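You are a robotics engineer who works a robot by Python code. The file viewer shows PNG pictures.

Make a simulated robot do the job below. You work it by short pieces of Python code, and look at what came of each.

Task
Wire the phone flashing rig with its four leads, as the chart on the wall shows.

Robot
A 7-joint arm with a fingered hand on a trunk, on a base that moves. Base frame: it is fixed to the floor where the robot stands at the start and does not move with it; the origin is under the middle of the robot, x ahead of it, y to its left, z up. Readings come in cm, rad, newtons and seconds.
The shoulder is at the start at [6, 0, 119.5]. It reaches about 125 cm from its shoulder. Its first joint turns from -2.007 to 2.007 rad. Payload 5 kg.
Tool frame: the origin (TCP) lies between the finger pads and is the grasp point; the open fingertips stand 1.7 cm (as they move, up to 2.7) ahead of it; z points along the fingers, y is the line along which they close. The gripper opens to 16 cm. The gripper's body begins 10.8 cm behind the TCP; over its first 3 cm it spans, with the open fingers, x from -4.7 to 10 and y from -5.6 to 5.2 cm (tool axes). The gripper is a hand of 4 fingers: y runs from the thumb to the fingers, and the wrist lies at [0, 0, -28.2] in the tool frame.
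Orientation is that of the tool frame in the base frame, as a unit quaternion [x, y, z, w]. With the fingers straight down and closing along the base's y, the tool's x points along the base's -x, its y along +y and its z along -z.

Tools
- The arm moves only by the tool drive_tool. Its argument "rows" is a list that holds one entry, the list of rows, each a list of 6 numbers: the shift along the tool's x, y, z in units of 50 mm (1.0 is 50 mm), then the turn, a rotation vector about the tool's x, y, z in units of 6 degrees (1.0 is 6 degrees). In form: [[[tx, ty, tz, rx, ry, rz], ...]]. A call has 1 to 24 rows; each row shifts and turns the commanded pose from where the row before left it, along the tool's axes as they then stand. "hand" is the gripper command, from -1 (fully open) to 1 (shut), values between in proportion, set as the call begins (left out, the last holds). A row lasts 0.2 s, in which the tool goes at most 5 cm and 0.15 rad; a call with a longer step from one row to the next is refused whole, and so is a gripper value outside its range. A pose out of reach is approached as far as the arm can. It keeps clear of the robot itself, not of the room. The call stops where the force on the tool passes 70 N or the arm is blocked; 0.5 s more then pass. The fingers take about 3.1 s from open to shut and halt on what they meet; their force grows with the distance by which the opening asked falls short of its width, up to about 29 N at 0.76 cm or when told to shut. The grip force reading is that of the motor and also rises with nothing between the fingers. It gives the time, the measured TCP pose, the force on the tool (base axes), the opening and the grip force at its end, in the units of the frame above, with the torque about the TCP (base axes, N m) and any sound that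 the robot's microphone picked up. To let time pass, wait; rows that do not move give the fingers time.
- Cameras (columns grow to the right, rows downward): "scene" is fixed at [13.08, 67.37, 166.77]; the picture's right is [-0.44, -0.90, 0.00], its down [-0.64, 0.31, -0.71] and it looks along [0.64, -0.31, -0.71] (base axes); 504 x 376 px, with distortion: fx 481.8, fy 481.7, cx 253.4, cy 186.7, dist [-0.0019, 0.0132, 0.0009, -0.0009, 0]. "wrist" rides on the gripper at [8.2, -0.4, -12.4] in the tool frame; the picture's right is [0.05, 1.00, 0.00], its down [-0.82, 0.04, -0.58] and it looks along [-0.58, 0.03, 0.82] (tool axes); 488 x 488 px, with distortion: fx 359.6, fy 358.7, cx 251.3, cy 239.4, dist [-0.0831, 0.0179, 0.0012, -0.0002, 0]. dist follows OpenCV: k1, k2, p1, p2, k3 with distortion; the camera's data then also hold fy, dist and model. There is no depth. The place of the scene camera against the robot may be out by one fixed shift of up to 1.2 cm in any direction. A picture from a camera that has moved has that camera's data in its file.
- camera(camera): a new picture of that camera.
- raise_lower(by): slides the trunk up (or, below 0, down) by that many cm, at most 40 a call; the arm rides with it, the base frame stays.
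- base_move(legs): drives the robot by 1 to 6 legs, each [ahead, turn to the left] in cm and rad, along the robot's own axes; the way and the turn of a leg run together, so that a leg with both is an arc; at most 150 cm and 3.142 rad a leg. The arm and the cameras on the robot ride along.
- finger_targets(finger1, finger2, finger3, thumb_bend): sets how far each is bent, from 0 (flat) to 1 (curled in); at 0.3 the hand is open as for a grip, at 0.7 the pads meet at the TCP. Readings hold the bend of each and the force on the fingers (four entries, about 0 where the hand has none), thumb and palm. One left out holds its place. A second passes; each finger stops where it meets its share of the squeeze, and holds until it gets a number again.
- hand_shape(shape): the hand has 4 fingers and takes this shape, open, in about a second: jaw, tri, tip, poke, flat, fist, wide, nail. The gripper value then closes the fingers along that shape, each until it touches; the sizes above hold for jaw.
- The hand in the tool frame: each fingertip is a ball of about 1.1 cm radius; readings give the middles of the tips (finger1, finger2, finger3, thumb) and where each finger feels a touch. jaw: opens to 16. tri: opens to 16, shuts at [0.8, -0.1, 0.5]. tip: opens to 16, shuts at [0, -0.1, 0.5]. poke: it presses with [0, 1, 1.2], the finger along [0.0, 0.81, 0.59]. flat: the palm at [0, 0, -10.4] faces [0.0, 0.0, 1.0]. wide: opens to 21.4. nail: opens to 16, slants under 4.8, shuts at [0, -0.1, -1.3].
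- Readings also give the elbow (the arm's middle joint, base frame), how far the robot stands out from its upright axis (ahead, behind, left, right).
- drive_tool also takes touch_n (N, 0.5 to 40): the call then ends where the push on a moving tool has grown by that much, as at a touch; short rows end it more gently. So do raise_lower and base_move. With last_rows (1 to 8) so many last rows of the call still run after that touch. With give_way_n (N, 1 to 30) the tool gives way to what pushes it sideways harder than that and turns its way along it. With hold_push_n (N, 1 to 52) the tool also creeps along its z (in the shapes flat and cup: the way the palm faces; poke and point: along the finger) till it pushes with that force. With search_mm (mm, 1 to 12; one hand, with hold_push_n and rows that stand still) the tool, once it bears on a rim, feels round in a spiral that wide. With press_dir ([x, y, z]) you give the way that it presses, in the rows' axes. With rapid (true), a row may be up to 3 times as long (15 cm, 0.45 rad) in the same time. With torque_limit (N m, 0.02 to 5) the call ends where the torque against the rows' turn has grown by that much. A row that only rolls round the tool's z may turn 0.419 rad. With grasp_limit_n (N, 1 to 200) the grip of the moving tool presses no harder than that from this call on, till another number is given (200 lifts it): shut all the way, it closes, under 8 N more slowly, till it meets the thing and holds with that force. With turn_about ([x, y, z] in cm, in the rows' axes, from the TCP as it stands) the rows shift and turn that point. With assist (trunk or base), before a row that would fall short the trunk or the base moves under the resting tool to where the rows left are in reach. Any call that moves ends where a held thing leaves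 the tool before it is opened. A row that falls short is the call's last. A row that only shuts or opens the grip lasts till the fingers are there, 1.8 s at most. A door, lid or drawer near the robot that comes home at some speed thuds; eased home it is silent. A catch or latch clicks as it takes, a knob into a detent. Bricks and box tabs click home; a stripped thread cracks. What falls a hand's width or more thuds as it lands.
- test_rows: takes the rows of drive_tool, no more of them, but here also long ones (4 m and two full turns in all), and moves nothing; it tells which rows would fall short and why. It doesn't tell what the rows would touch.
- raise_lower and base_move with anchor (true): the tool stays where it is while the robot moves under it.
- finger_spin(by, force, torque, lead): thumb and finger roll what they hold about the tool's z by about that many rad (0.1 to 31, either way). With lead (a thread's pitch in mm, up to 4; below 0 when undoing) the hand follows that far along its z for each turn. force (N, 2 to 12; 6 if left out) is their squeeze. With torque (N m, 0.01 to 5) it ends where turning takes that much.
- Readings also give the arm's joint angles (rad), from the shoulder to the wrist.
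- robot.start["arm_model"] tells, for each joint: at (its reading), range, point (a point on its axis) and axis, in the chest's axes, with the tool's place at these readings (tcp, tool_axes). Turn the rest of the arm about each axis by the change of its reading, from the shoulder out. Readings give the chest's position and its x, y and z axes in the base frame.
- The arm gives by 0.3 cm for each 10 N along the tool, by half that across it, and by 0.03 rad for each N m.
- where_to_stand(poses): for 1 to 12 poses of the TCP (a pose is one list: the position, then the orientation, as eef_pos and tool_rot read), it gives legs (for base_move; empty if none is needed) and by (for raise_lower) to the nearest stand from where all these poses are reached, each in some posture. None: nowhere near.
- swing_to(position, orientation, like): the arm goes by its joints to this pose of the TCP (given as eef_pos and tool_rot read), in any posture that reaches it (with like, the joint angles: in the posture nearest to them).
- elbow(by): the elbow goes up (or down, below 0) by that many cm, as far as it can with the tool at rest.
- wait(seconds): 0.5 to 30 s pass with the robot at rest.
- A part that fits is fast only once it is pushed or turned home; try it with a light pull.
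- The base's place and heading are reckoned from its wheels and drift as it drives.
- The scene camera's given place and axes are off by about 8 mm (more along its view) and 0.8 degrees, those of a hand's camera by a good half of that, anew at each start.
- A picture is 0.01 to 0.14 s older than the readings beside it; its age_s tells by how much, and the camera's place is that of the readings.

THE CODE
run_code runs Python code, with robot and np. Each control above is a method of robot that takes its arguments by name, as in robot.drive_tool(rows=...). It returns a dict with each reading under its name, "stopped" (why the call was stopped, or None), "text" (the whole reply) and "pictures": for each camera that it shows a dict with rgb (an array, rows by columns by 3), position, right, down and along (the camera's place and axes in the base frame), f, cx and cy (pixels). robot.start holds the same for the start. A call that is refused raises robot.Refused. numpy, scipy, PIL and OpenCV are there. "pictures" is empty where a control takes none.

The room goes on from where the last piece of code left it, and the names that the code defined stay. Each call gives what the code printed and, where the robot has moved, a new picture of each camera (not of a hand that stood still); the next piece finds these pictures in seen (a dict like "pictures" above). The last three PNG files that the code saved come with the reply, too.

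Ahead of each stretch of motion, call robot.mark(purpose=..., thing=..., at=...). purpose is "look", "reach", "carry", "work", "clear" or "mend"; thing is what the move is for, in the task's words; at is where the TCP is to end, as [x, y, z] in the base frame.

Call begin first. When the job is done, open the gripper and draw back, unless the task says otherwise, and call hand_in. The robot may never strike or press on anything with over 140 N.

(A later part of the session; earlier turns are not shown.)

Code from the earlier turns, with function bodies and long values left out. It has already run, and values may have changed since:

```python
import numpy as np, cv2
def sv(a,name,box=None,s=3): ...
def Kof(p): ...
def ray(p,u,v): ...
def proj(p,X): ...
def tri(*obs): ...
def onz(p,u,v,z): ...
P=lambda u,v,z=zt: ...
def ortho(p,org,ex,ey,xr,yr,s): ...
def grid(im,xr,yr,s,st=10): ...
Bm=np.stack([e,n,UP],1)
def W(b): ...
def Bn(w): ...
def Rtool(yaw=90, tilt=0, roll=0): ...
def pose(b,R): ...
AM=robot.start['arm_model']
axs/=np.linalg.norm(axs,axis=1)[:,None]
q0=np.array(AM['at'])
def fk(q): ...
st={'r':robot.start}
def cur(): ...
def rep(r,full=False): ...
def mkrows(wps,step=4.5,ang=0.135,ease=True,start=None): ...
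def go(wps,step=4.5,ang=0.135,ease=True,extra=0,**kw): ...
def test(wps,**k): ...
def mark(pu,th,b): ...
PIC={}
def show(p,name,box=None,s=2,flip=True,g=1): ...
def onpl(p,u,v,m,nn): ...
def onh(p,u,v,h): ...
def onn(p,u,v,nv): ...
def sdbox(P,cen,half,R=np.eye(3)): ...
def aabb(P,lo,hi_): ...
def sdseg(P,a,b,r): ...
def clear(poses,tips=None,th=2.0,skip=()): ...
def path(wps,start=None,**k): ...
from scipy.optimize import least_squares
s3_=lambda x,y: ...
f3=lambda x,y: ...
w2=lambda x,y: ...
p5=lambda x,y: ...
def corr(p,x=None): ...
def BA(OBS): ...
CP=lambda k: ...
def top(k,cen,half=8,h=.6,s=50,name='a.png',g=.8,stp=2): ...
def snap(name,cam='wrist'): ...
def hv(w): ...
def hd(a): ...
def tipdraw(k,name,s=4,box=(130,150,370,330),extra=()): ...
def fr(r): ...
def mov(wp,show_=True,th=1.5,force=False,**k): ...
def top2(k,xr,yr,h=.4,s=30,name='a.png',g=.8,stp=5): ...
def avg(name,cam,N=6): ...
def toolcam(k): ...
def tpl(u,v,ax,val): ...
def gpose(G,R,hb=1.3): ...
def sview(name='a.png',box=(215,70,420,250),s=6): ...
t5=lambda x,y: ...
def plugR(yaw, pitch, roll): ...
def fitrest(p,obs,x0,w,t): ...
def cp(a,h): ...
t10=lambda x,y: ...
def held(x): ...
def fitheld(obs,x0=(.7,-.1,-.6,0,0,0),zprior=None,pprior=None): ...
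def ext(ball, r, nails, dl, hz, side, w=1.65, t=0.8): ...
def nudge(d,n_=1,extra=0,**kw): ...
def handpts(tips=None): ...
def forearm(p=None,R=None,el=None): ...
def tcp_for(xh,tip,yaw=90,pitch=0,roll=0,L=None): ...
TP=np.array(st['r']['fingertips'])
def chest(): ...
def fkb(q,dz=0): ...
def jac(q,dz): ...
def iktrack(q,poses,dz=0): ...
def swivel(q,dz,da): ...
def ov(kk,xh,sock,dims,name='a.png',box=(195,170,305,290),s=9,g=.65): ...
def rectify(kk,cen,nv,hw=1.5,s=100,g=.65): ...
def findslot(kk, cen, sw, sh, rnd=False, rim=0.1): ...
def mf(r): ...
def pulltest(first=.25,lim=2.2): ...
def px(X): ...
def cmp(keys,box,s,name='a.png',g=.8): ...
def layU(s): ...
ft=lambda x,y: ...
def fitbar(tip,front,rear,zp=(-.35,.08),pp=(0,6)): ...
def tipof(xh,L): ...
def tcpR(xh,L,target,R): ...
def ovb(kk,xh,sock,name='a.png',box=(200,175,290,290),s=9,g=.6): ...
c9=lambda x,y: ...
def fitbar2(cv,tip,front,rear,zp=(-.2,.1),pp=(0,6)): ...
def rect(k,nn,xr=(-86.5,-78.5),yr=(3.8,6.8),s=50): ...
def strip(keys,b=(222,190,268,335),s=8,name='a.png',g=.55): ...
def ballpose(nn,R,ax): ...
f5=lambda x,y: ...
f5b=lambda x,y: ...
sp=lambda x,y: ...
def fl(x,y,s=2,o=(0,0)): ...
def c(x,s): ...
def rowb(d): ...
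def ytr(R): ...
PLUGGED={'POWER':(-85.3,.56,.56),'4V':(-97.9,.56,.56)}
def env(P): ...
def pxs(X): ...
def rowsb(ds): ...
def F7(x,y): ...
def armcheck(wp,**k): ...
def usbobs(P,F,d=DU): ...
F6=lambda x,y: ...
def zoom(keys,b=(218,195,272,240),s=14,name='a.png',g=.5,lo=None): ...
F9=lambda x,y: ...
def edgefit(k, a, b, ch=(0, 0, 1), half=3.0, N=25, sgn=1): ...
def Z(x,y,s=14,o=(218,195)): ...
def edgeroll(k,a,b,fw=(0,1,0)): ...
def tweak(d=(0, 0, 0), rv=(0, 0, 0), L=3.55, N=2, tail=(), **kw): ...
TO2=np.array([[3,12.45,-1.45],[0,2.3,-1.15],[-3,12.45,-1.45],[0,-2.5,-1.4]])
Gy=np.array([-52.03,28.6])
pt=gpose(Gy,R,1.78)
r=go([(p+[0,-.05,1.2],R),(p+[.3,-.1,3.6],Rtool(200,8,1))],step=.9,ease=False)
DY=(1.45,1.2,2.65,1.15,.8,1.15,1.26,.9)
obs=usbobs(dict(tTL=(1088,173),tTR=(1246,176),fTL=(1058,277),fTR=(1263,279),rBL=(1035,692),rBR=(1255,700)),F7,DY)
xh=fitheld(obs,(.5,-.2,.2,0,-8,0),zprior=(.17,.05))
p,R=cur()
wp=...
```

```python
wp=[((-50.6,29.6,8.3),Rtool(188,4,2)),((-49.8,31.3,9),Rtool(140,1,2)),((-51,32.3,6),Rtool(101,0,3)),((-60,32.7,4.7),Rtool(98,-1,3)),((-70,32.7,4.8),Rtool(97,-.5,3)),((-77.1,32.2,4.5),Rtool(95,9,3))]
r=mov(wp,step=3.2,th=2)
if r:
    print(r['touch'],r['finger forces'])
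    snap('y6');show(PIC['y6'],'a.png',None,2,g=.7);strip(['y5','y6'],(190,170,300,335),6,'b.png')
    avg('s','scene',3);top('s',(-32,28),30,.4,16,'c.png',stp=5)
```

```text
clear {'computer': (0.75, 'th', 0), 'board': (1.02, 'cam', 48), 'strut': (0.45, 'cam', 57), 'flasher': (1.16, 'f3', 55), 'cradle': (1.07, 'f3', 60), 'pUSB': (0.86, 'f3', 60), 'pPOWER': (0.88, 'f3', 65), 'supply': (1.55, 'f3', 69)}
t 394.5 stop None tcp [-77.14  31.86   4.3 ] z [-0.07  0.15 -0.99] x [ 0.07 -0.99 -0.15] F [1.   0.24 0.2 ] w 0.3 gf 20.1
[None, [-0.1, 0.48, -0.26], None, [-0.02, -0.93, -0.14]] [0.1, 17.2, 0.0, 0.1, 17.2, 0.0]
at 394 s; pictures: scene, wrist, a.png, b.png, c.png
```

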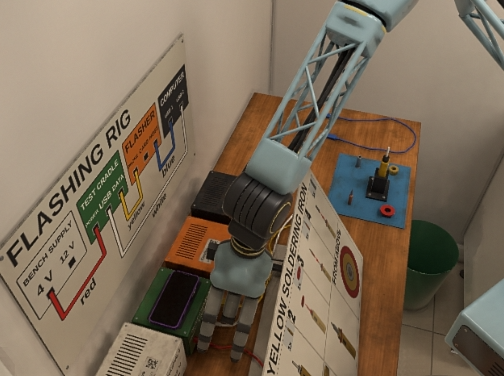

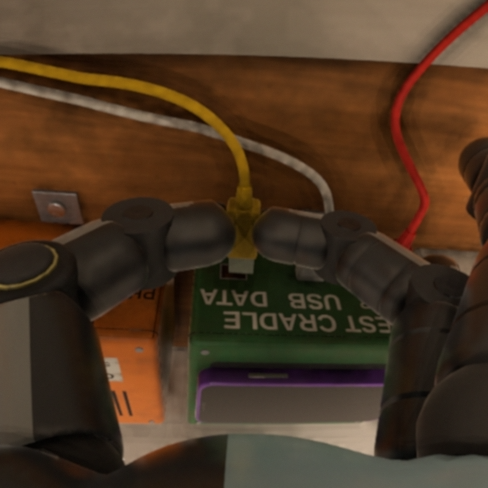

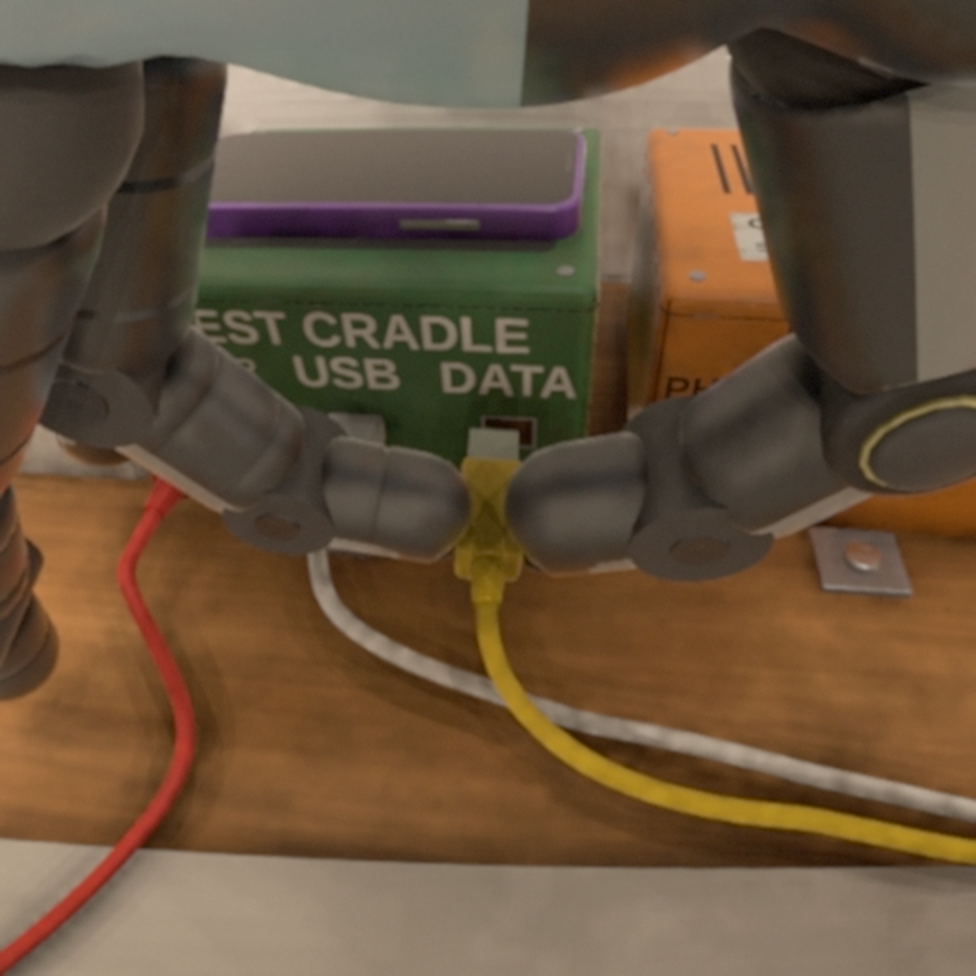

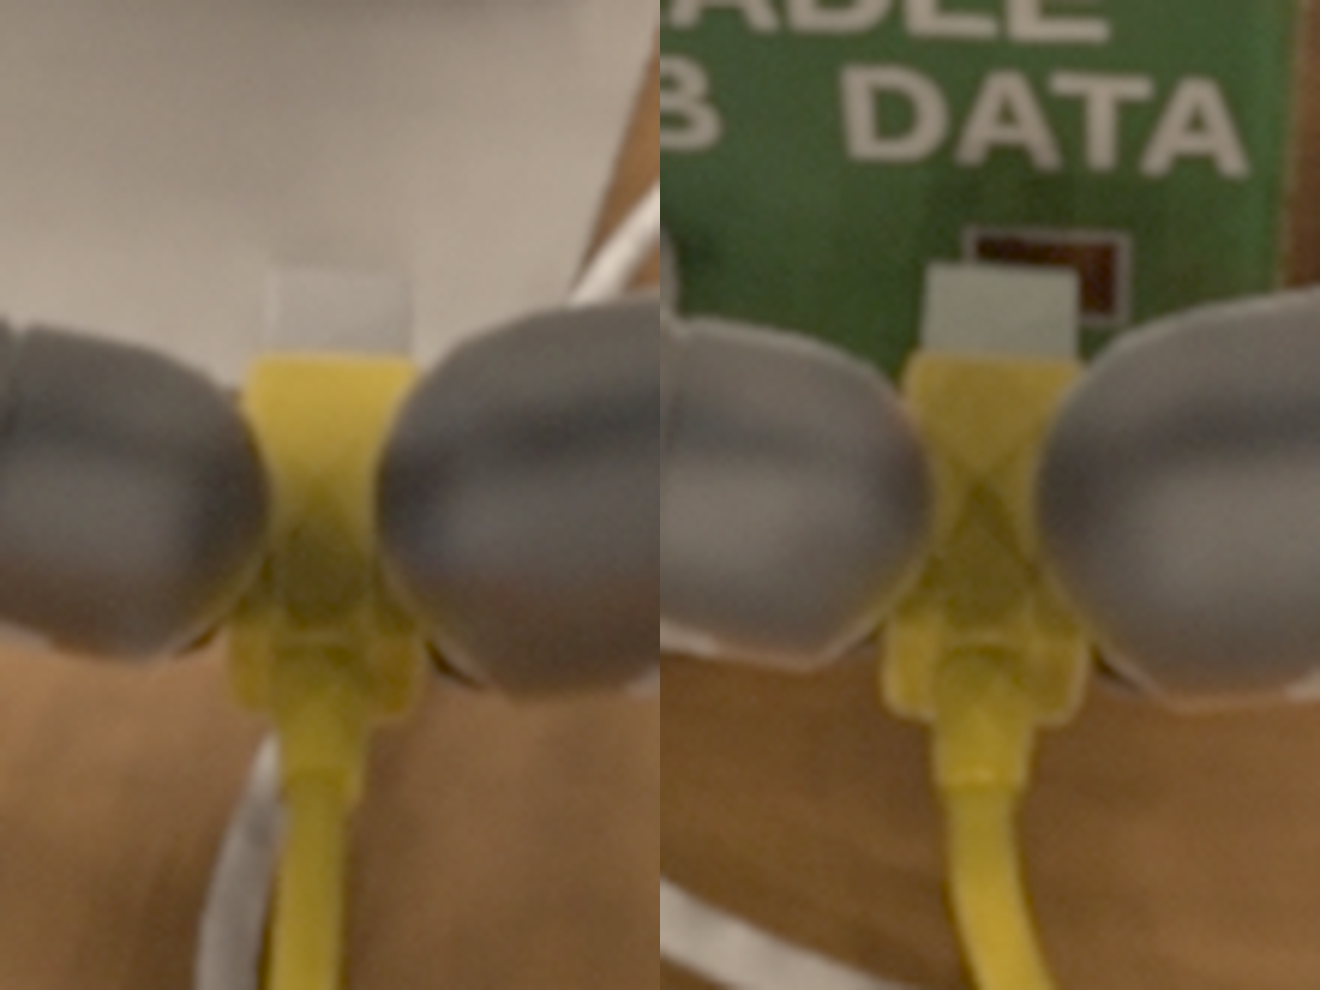

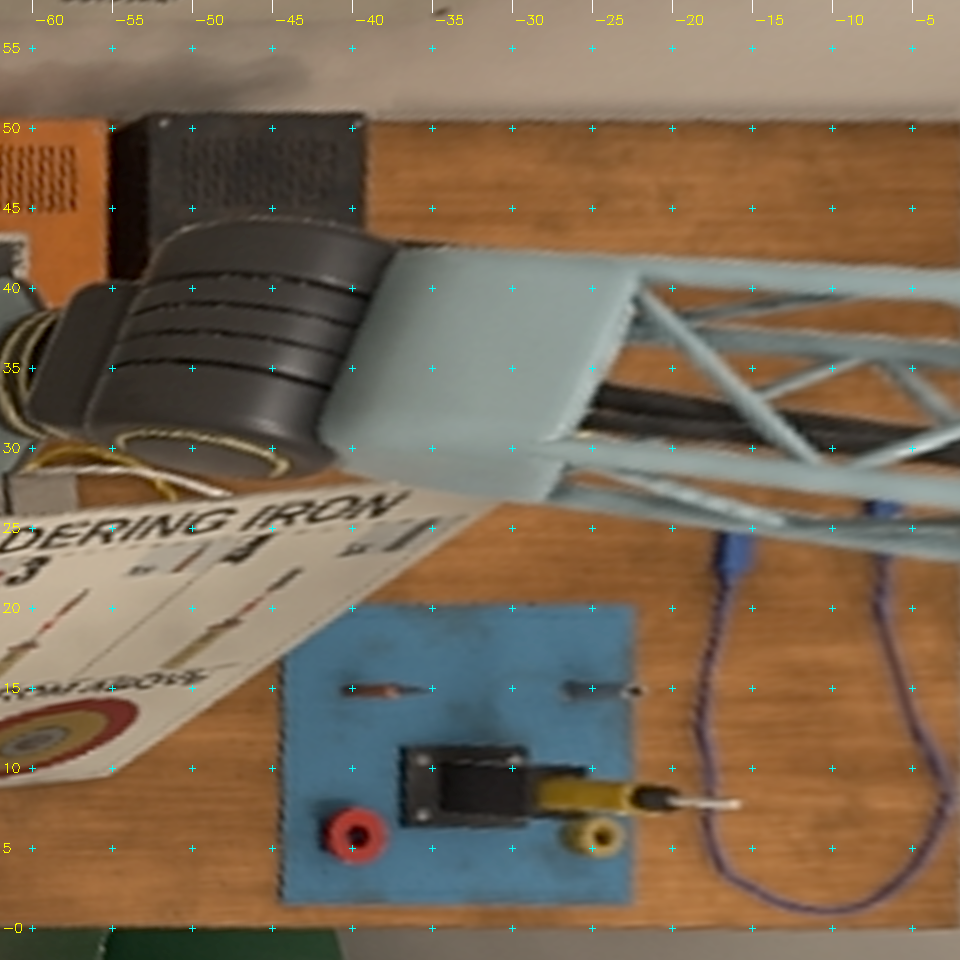

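```python
DY=(1.36,1.15,2.65,1.15,.8,1.15,1.26,.9)
obs=usbobs(dict(tTL=(929,264),tTR=(1078,268),fTL=(903,354),fTR=(1090,360),rBL=(884,720),rBR=(1085,727)),F6,DY)
xh=fitheld(obs,xh,zprior=(.17,.05),pprior=(-10.5,.3))
r=rep(robot.finger_targets(finger1=0,finger3=0));print(r['bend'],r['fingertips'],r['finger forces'])
Rt=Rtool(95,10.5,2.5);XD=np.array([-76.95,36.7,3.08]);pt=tcpR(xh,3.8,XD-[0,.8,0],Rt);print(pt)
for d_,yw in((0,95),(.5,95),(.5,96),(1.15,96),(1.15,97),(1.15,98),(1.15,99)):
    Rg=Rtool(yw,10.5,2.5);q_=tcpR(xh,3.8,XD+[0,d_,0],Rg);print(d_,yw,q_,clear([(q_,Rg)],tips=TP,th=1.2))
r=go([(pt,Rt)],step=.8,ang=.03,ease=False,touch_n=3);print(r['bend'],r['fingertips'],r['finger forces'])
avg('y7','wrist',4);X7,_,sc=findslot('y7',XD,1.26,.9);p,R=cur();print(X7,sc,'tip',p+Bm.T@R@tipof(xh,3.8),forearm())
ov('y7',xh,X7,DY,box=(195,175,305,305),s=7)
```

```text
held [  0.68  -0.26   0.05  -0.09 -10.42  -1.66] sd [0.04 0.02 0.05 0.69 0.28 1.73] rms 0.619892215412083
t 395.4 stop None tcp [-77.14  31.87   4.3 ] z [-0.07  0.14 -0.99] x [ 0.08 -0.99 -0.15] F [0.79 0.32 0.  ] w 12.48 gf 16.9
[0.06, 0.74, 0.05, 0.59] [[2.98, 11.89, -0.79], [0.03, 1.15, -1.13], [-2.96, 11.99, -0.96], [0.0, -1.8, -1.26]] [0.0, 16.9, 0.0, 0.0, 17.2, 0.0]
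[-76.94  32.75   3.26]
0 95 [-76.94  33.55   3.26] {'supply': (0.43, 'f3', 0), 'cradle': (0.58, 'f3', 0), 'pUSB': (0.6, 'f2', 0)}
0.5 95 [-76.94  34.05   3.26] {'supply': (-0.07, 'f3', 0), 'cradle': (0.1, 'f3', 0), 'pUSB': (0.38, 'f2', 0)}
0.5 96 [-76.88  34.05   3.26] {'supply': (0.14, 'f3', 0), 'cradle': (0.27, 'f3', 0), 'pUSB': (0.43, 'f2', 0)}
1.15 96 [-76.88  34.7    3.26] {'supply': (-0.51, 'f3', 0), 'cradle': (-0.35, 'f3', 0), 'flasher': (0.69, 'th', 0), 'pUSB': (0.29, 'f2', 0)}
1.15 97 [-76.83  34.71   3.26] {'supply': (-0.29, 'f3', 0), 'cradle': (-0.18, 'f3', 0), 'flasher': (0.62, 'th', 0), 'pUSB': (0.3, 'f2', 0)}
1.15 98 [-76.77  34.71   3.26] {'supply': (-0.08, 'f3', 0), 'cradle': (-0.01, 'f3', 0), 'flasher': (0.53, 'th', 0), 'pUSB': (0.32, 'f2', 0)}
1.15 99 [-76.72  34.71   3.26] {'supply': (0.14, 'f3', 0), 'cradle': (0.17, 'f3', 0), 'flasher': (0.43, 'th', 0), 'pUSB': (0.34, 'f2', 0)}
t 396.4 stop None tcp [-76.94  32.97   3.3 ] z [-0.06  0.18 -0.98] x [ 0.08 -0.98 -0.18] F [ 0.54  1.18 -0.4 ] w 12.83 gf 17.2
[0.03, 0.74, 0.06, 0.59] [[2.92, 12.24, -1.25], [0.03, 1.15, -1.13], [-3.0, 11.83, -0.87], [0.0, -1.8, -1.26]] [0.1, 16.9, 0.0, 0.0, 17.1, 0.0]
[-76.33  36.7    3.12] 0.17539121210575104 tip [-76.94  36.12   3.12] (3.0, array([-75.34,  27.95,  31.  ]), array([-47.53,  10.69,  63.61]))
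at 396 s; pictures: scene, wrist, a.png
```

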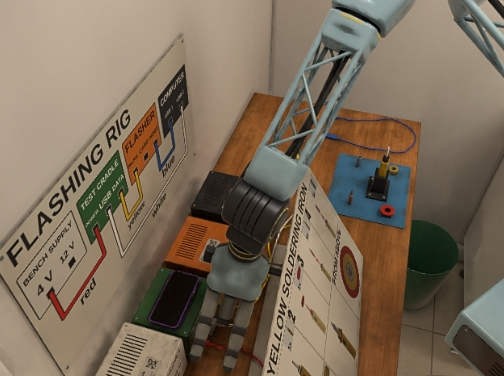

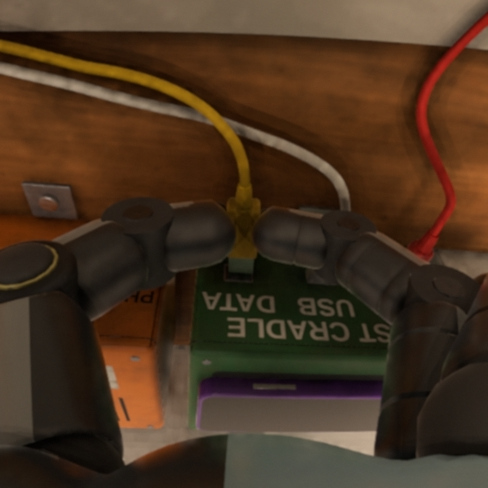

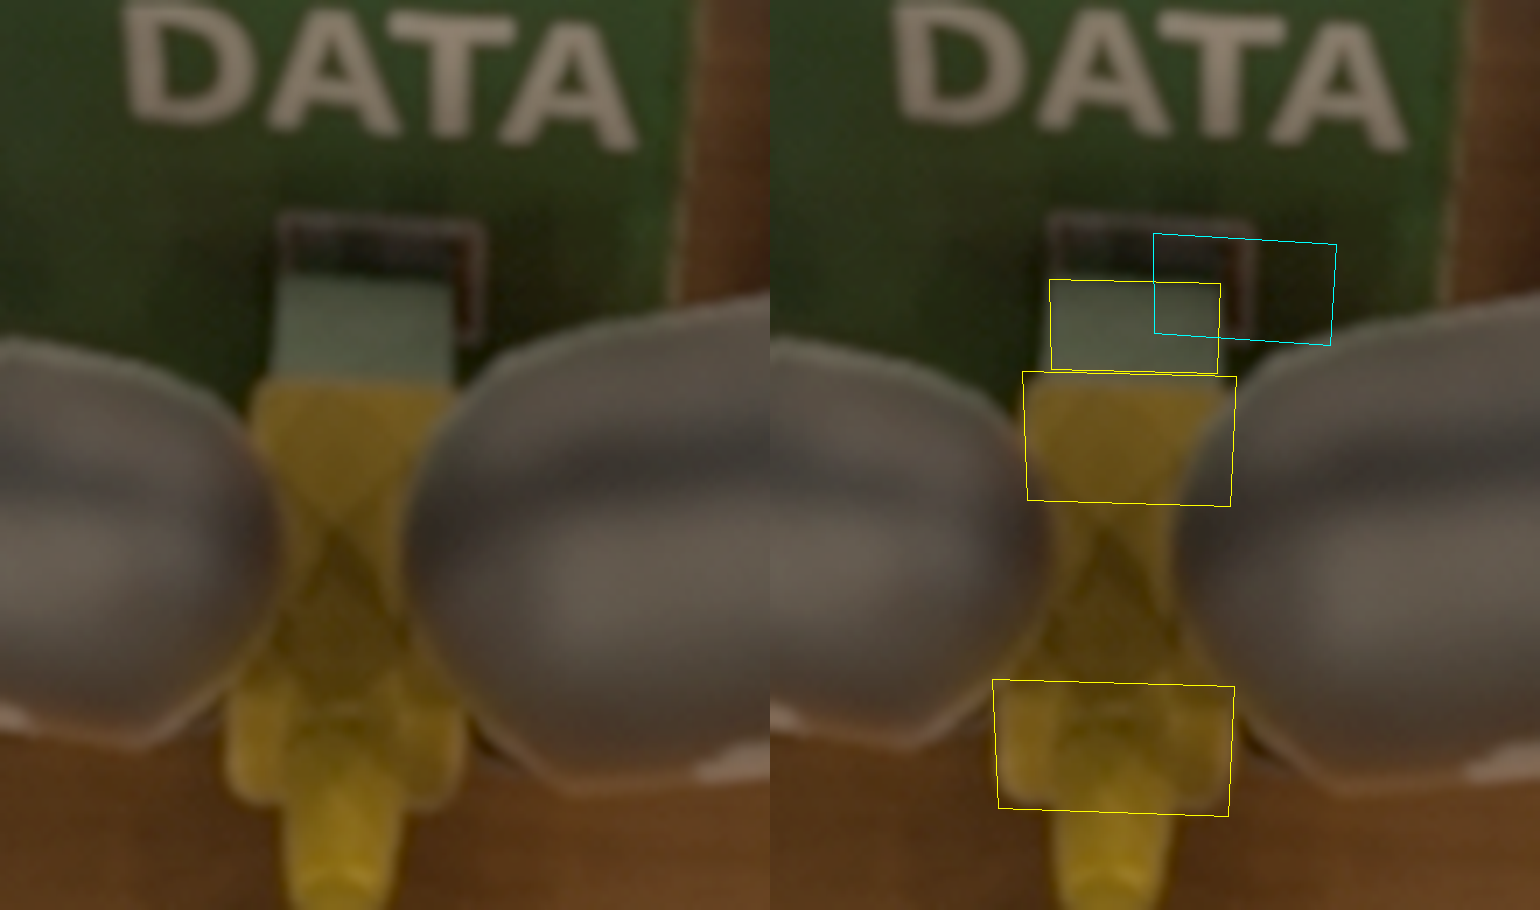

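```python
def onface(k,uv,nn=36.7):
    o,d=ray(CP(k),*uv);o=Bn(o);d=d@Bm;return o+d*(nn-o[1])/d[1]
F7b=lambda x,y: fl(x,y,7,(195,175))
for k,F,pts in (('y7',F7b,((278,211),(487,221),(480,348))),('y6',F6,((964,226),(1132,232),(1128,327)))):
    P=np.array([onface(k,F(*q)) for q in pts]);print(k,P.round(2).tolist(),'centre',(P[0]+P[2])/2,'w',P[1,0]-P[0,0],'h',P[1,2]-P[2,2])
print(edgeroll('y7',*edgefit('y7',Z(290,275,7,(195,175)),Z(445,282,7,(195,175)),(1,1,1))[:2],fw=plugR(95,0,0)[:,0]),edgeroll('y7',*edgefit('y7',Z(275,379,7,(195,175)),Z(445,386,7,(195,175)),(1,0,-1))[:2],fw=plugR(95,0,0)[:,0]))
print(edgeroll('y7',*edgefit('y7',Z(295,212,7,(195,175)),Z(470,221,7,(195,175)),(1,-.3,1),half=1.5)[:2]))
```

```text
y7 [[-77.7, 36.7, 3.7], [-76.25, 36.7, 3.73], [-76.27, 36.7, 2.59]] centre [-76.99  36.7    3.15] w 1.4424520888945693 h 1.1373036365650186
y6 [[-77.5, 36.7, 3.61], [-76.03, 36.7, 3.64], [-76.05, 36.7, 2.54]] centre [-76.77  36.7    3.07] w 1.4604202890460698 h 1.1013276002253019
-3.780760257808592 -2.329776294157995
0.08644809981169499
at 396 s; pictures: none, as the robot has not moved
```

```python
mark('work','yellow lead into CRADLE DATA',(-76.8,34.7,3.27))
r=tweak((-.02,.3,0),(0,-2.3,0),L=3.8,N=2,tail=[(0,.15,0)]*5,touch_n=3);print(r['finger forces'],r['bend'],ytr(cur()[1]))
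avg('y8','wrist',4);zoom(['y7','y8'],g=.7,lo=90)
```

```text
t 397.8 stop stopped in row 4: the force on the tool changed by as much as was asked; the commanded pose now lies on the row's line, as far along as the tool got tcp [-76.99  33.39   3.47] z [-0.02  0.18 -0.98] x [ 0.08 -0.98 -0.18] F [1.49 0.16 0.1 ] w 12.83 gf 17.4
[0.0, 16.6, 0.0, 0.1, 18.2, 0.0] [0.03, 0.74, 0.06, 0.59] [94.91 10.63  0.04]
at 398 s; pictures: scene, wrist, a.png
```

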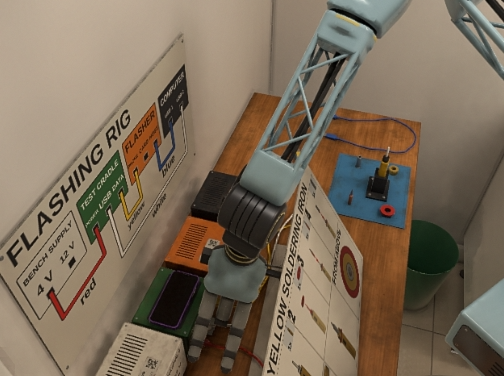

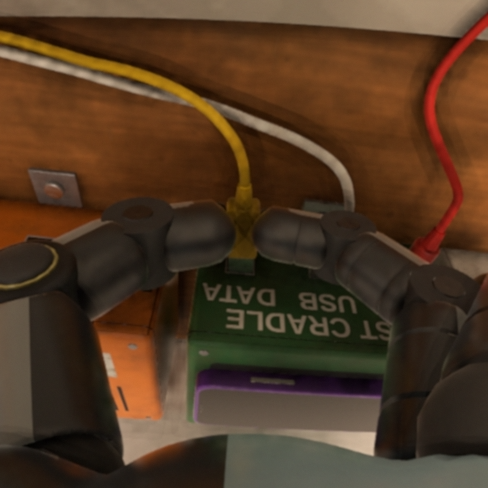

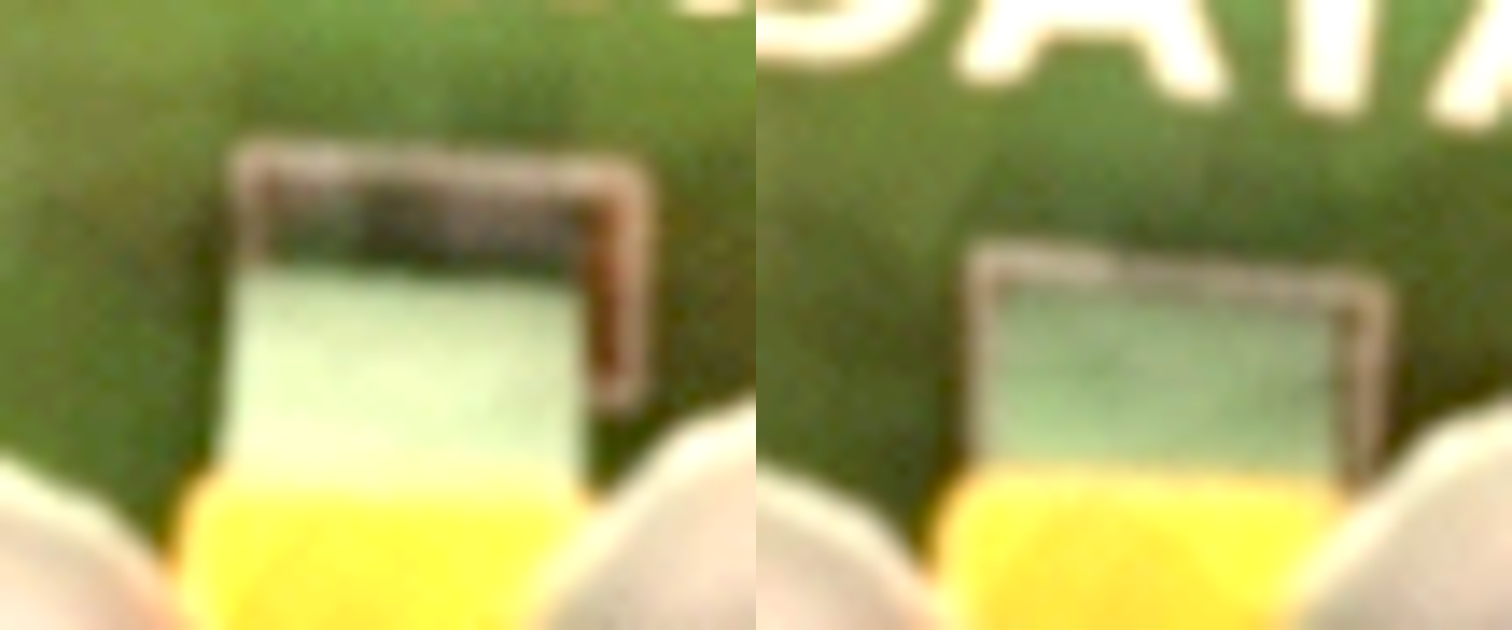

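```python
r=rep(robot.drive_tool(rows=[rowsb([(.06,.03,.03)]+[(0,.16,0)]*4)],touch_n=6));print(r['finger forces'],r['touch'])
avg('y9','wrist',4);zoom(['y8','y9'],g=.7,lo=90);strip(['y8','y9'],(205,190,285,320),6,'b.png',g=.6)
```

```text
t 399.1 stop None tcp [-76.93  33.81   3.45] z [-0.02  0.18 -0.98] x [ 0.09 -0.98 -0.18] F [ 1.09 -4.71 -0.4 ] w 12.83 gf 16.8
[0.0, 17.0, 0.0, 0.1, 17.8, 0.1] [None, [-0.06, 0.56, -0.21], None, [-0.08, -0.87, -0.17]]
at 399 s; pictures: scene, wrist, a.png, b.png
```

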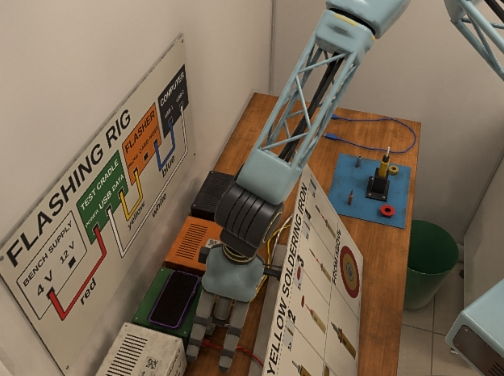

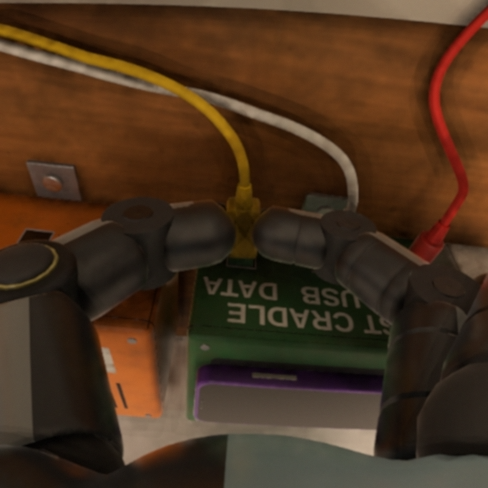

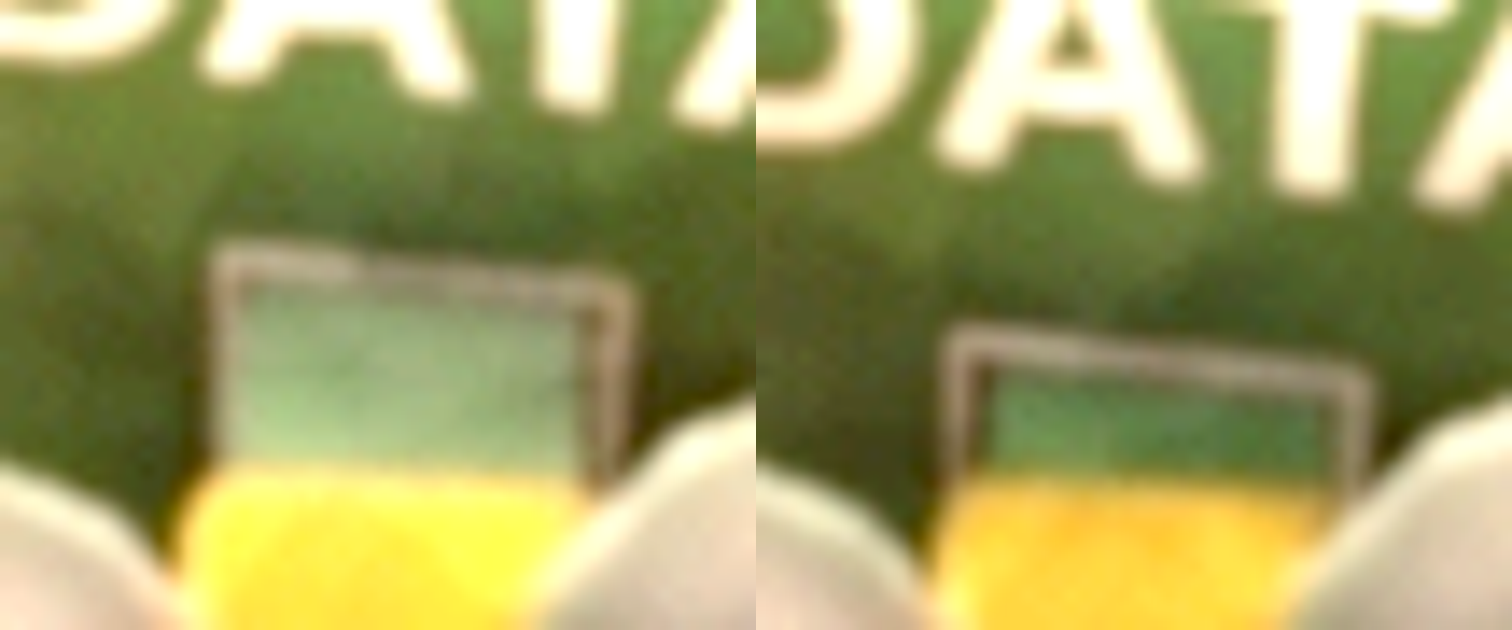

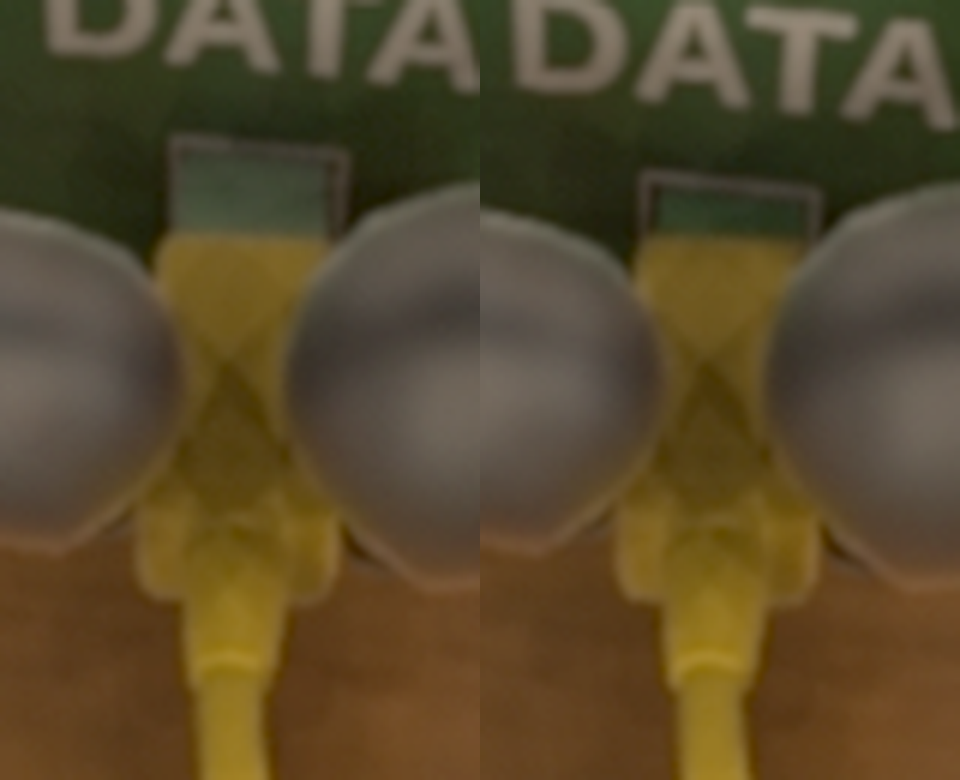

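```python
r=tweak((-.02,.4,0),(0,0,2.3),L=.6,N=3,tail=[(0,.16,0)]*3,touch_n=9);print(r['finger forces'],r['touch'],ytr(cur()[1]))
avg('y10','wrist',3);zoom(['y9','y10'],g=.7,lo=90);strip(['y9','y10'],(205,190,285,320),6,'b.png',g=.6)
```

```text
t 401.2 stop stopped in row 6: the force on the tool changed by as much as was asked; the commanded pose now lies on the row's line, as far along as the tool got tcp [-76.9   34.59   3.48] z [-0.02  0.18 -0.98] x [ 0.12 -0.98 -0.18] F [ 0.6  -1.08  0.2 ] w 12.92 gf 17.6
[0.0, 17.6, 0.2, 0.0, 17.3, 0.1] [None, [0.45, 0.48, -0.13], None, [-0.68, -0.91, -0.14]] [97.27 10.21  0.03]
at 401 s; pictures: scene, wrist, a.png, b.png
```

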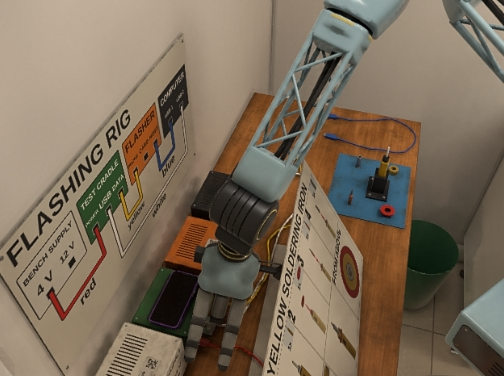

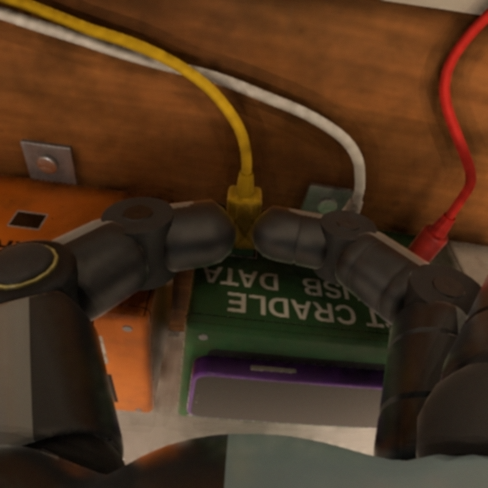

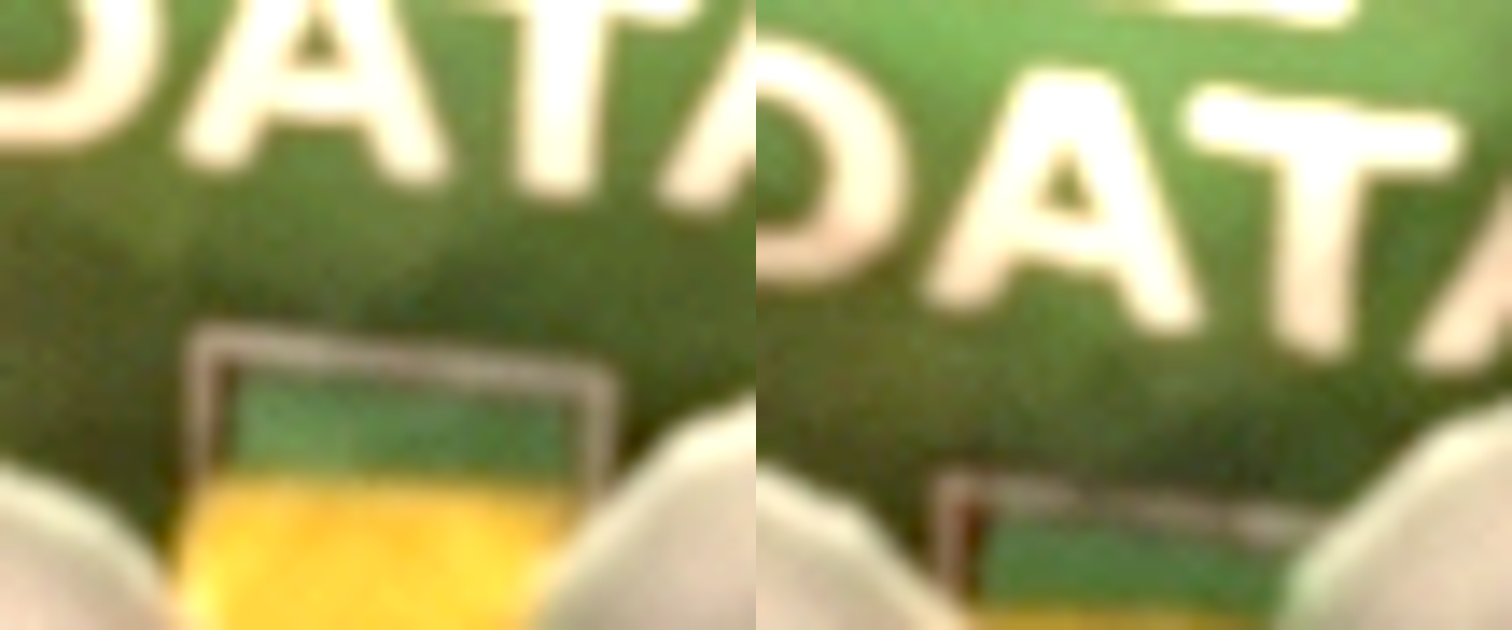

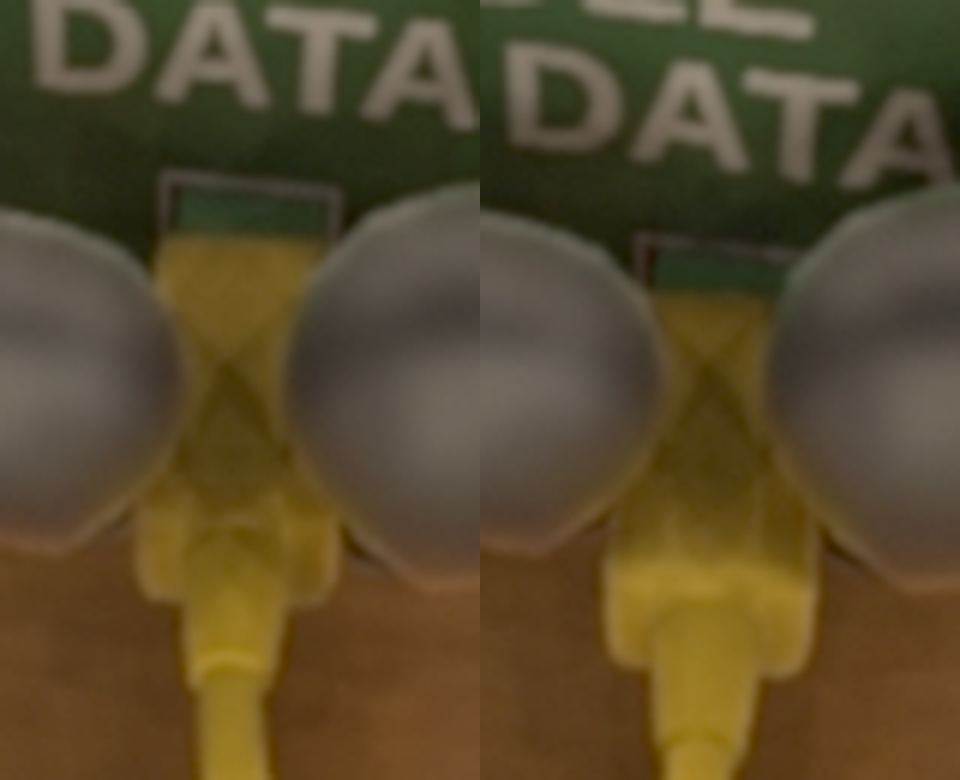

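```python
mark('mend','yellow lead into CRADLE DATA',(-77.6,32.8,2.0))
r=rep(robot.drive_tool(rows=[[[0.]*6]],hand=hv(2.2)));print(r['fingertips'],r['finger forces'])
avg('y11','wrist',4);strip(['y10','y11'],(195,190,295,330),7,'b.png',g=.6)
```

```text
t 402.9 stop None tcp [-76.93  34.61   3.47] z [-0.02  0.18 -0.98] x [ 0.13 -0.98 -0.18] F [-0.97 -1.31 -0.1 ] w 2.27 gf 0.1
[[2.94, 12.11, -1.04], [0.01, 2.23, -1.11], [-3.03, 12.2, -1.23], [-0.02, -2.41, -1.38]] [0.1, 0.0, 1.0, 0.0, 0.0, 0.1]
at 403 s; pictures: scene, wrist, b.png
```

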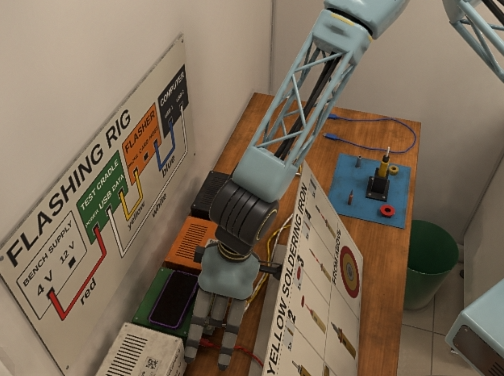

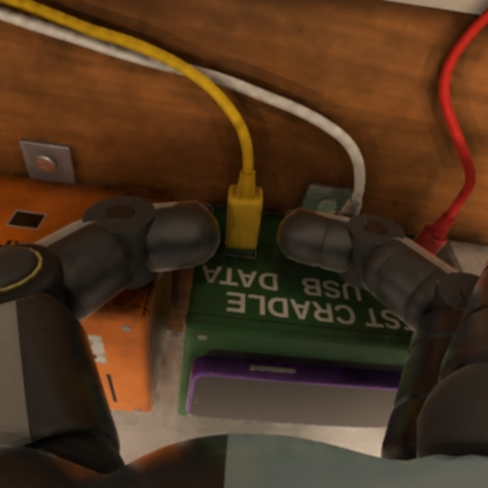

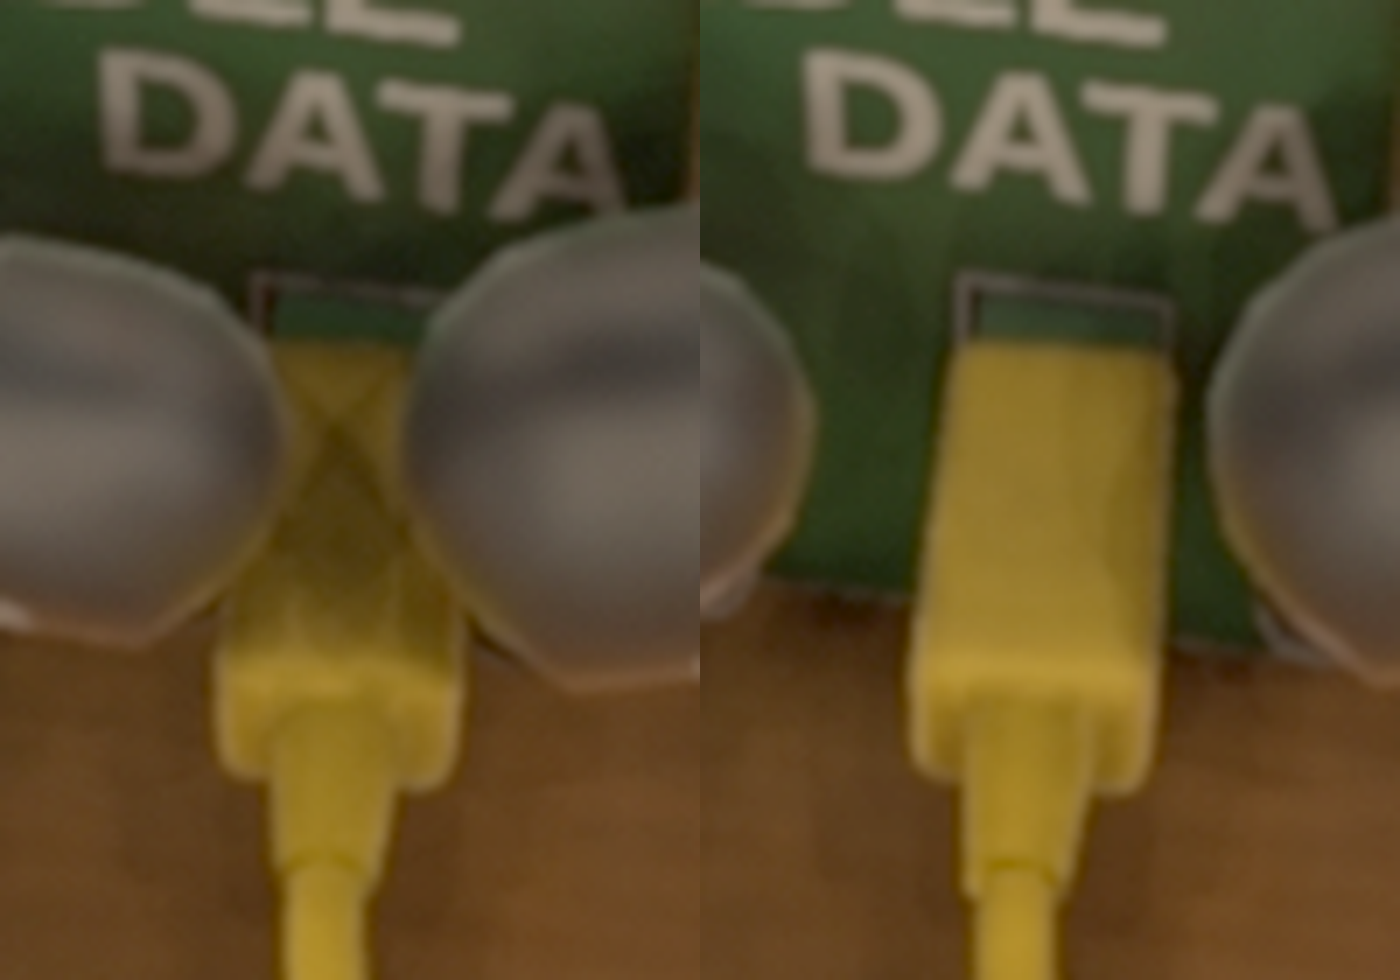

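```python
def fitsock(k,F,pts,rimTL,rimTR,d,sh):
    a=onface(k,F(*rimTL));b=onface(k,F(*rimTR));S_=(a+b)/2-[0,0,sh/2+.11];p=CP(k);ob=usbobs(pts,F,d)
    def pose(x):
        R=plugR(x[0],x[1],0);return S_+[x[3],0,x[4]]-R[:,0]*(x[2]+d[2]),R
    def res(x):
        o,R=pose(x);return np.r_[np.ravel([proj(p,W(o+R@np.array(m)))[0]-uv for m,uv in ob]),x[3]/.03,x[4]/.03]
    s=least_squares(res,[90,0,.5,0,0]);o,R=pose(s.x);print('slot',S_,'yaw,pitch,gap',s.x,'rear',o,'rms',np.sqrt(np.mean(s.fun**2)));return S_,o,R
Fq=lambda x,y: fl(x-700,y,7,(195,190))
S_,o_,Rp_=fitsock('y11',Fq,dict(fTL=(950,340),fTR=(1180,347),rTL=(903,668),rTR=(1166,680),rBL=(910,780),rBR=(1154,797)),(953,270),(1178,298),DY,.9)
PLUGGED['DATA']=(-76.9,.68,.58)
TB=np.array([[3,9.6,.4],[0,1.45,-1.1],[-3,9.6,.4],[0,-1.75,-1.4]])
for ro in(18,22,26,30):
  for yw in (94,97):
    Rg=Rtool(yw,2,ro);a=ballpose(o_[1]-.72,Rg,o_);b=a+[-.1,.65,0]
    print(ro,yw,a,clear([(a,Rg)],tips=TO2,th=1,skip=('pDATA',)),clear([(a,Rg),(b,Rg)],tips=TB,th=1,skip=('pDATA',)),armcheck([(a,Rg)])[0][-1])
```

```text
slot [-76.88  36.7    3.08] yaw,pitch,gap [96.21  1.02  0.56  0.01  0.01] rear [-76.52  33.51   3.03] rms 0.8471173946637821
Traceback (most recent call last):
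  File "code66", line 16, in iktrack
    J,p0,R0=jac(q,dz);er=np.r_[(p-p0)/30,Rot.from_matrix(R@R0.T).as_rotvec()];q=q+J.T@np.linalg.solve(J@J.T+1e-4*np.eye(6),er)
            ~~~^^^^^^
  File "code66", line 8, in jac
    p0,R0,_,_=fkb(q,dz);J=np.zeros((6,7))
              ~~~^^^^^^
  File "code66", line 5, in fkb
    cp_,cR=chest();t_,R_,J=fk(q);f=lambda x:Bn(cp_+[0,0,dz]+cR@x)
                           ~~^^^
  File "code6", line 7, in fk
    J.append(R@pts[i]+t)
             ~^~~~~~~
ValueError: matmul: Input operand 1 has a mismatch in its core dimension 0, with gufunc signature (n?,k),(k,m?)->(n?,m?) (size 2 is different from 3)
at 403 s; pictures: none, as the robot has not moved
```

```python
pts=np.array(AM['point'],float);print(fkb(np.array(st['r']['joint angles']))[0],cur()[0],axs.shape,q0)
for ro in(18,22,26,30):
  for yw in (94,97):
    Rg=Rtool(yw,2,ro);a_=ballpose(o_[1]-.72,Rg,o_);b_=a_+[-.3,.65,0]
    print(ro,yw,a_,clear([(a_,Rg)],tips=TO2,th=1,skip=('pDATA',)),clear([(a_,Rg),(b_,Rg)],tips=TB,th=1,skip=('pDATA',)),armcheck([(a_,Rg)])[0][-1])
```

```text
[-77.01  34.41   3.33] [-76.93  34.61   3.47] (7, 3) [ 0.6   0.41  0.33  1.98 -0.18  0.78 -1.74]
18 94 [-77.05  32.8    1.89] {'supply': (0.66, 'f3', 0), 'cradle': (0.63, 'f3', 0), 'pUSB': (0.33, 'f2', 0)} {'cradle': (-0.33, 'f3', 1), 'pPOWER': (0.3, 'f3', 0), 'pUSB': (0.12, 'f2', 1), 'supply': (0.85, 'f3', 1)} 2.1
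18 97 [-77.05  32.77   1.89] {'pUSB': (0.36, 'f2', 0)} {'cradle': (0.04, 'f3', 1), 'pPOWER': (0.36, 'f3', 0), 'pUSB': (0.23, 'f2', 1)} 2.3
22 94 [-77.13  32.79   1.93] {'supply': (0.65, 'f3', 0), 'cradle': (0.88, 'f3', 0), 'table': (0.86, 'th', 0), 'pUSB': (0.59, 'f2', 0)} {'cradle': (-0.35, 'f3', 1), 'pPOWER': (0.81, 'f3', 0), 'pUSB': (0.28, 'f2', 1), 'supply': (0.97, 'f3', 1)} 1.3
22 97 [-77.13  32.76   1.93] {'table': (0.86, 'th', 0), 'pUSB': (0.62, 'f2', 0)} {'cradle': (0.05, 'f3', 1), 'pPOWER': (0.86, 'f3', 0), 'pUSB': (0.37, 'f2', 1)} 1.6
26 94 [-77.21  32.78   1.97] {'supply': (0.71, 'f3', 0), 'table': (0.55, 'th', 0), 'pUSB': (0.86, 'f2', 0)} {'cradle': (-0.32, 'f3', 1), 'table': (0.88, 'th', 1), 'pUSB': (0.45, 'f2', 1)} 0.4
26 97 [-77.2   32.75   1.97] {'table': (0.55, 'th', 0), 'pUSB': (0.88, 'f2', 0)} {'cradle': (0.1, 'f3', 1), 'table': (0.88, 'th', 1), 'pUSB': (0.53, 'f2', 1)} 0.7
30 94 [-77.28  32.78   2.02] {'supply': (0.87, 'f3', 0), 'table': (0.24, 'th', 0)} {'cradle': (-0.29, 'f3', 1), 'table': (0.61, 'th', 0), 'pUSB': (0.63, 'f2', 1)} -0.6
30 97 [-77.28  32.74   2.02] {'table': (0.24, 'th', 0)} {'cradle': (0.11, 'f3', 1), 'table': (0.61, 'th', 0), 'flasher': (1.0, 'th', 1), 'pUSB': (0.7, 'f2', 1)} -0.4
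at 403 s; pictures: none, as the robot has not moved
```

```python
Rg=Rtool(94.5,2,22);ax=o_-Rp_[:,0]*.8
a_=ballpose(ax[1],Rg,ax);Rm=Rtool(96,6,14);m_=ballpose(33.2,Rm,(-76.55,0,4.2))
wp=[(m_,Rm),(a_,Rg)];print(ax,a_,clear(path(wp,step=1.,ang=.09),th=1,skip=('pDATA',)))
r=go(wp,step=1.,ang=.09,ease=False,touch_n=3);print(r['finger forces'],forearm())
avg('y12','wrist',3);tipdraw('y12','a.png',extra=[o_,ax,S_]);p,R=cur();print(p+Bm.T@R@[0,-.15,-1.25])
```

```text
[-76.44  32.71   3.01] [-77.04  32.71   1.91] {'supply': (-0.18, 'f3', 0), 'cradle': (-0.05, 'f3', 0), 'flasher': (0.59, 'th', 0), 'pUSB': (0.25, 'f2', 0), 'table': (0.86, 'th', 18)}
t 404.5 stop None tcp [-77.12  32.73   1.92] z [-0.38  0.01 -0.93] x [ 0.06 -1.   -0.04] F [-1.4   0.34  0.4 ] w 2.27 gf 0.1
[0.0, 0.1, 0.0, 0.0, 0.1, 0.0] (1.3, array([-66.46,  32.43,  28.03]), array([-36.81,   7.12,  53.23]))
[-76.51  32.73   3.02]
at 405 s; pictures: scene, wrist, a.png
```

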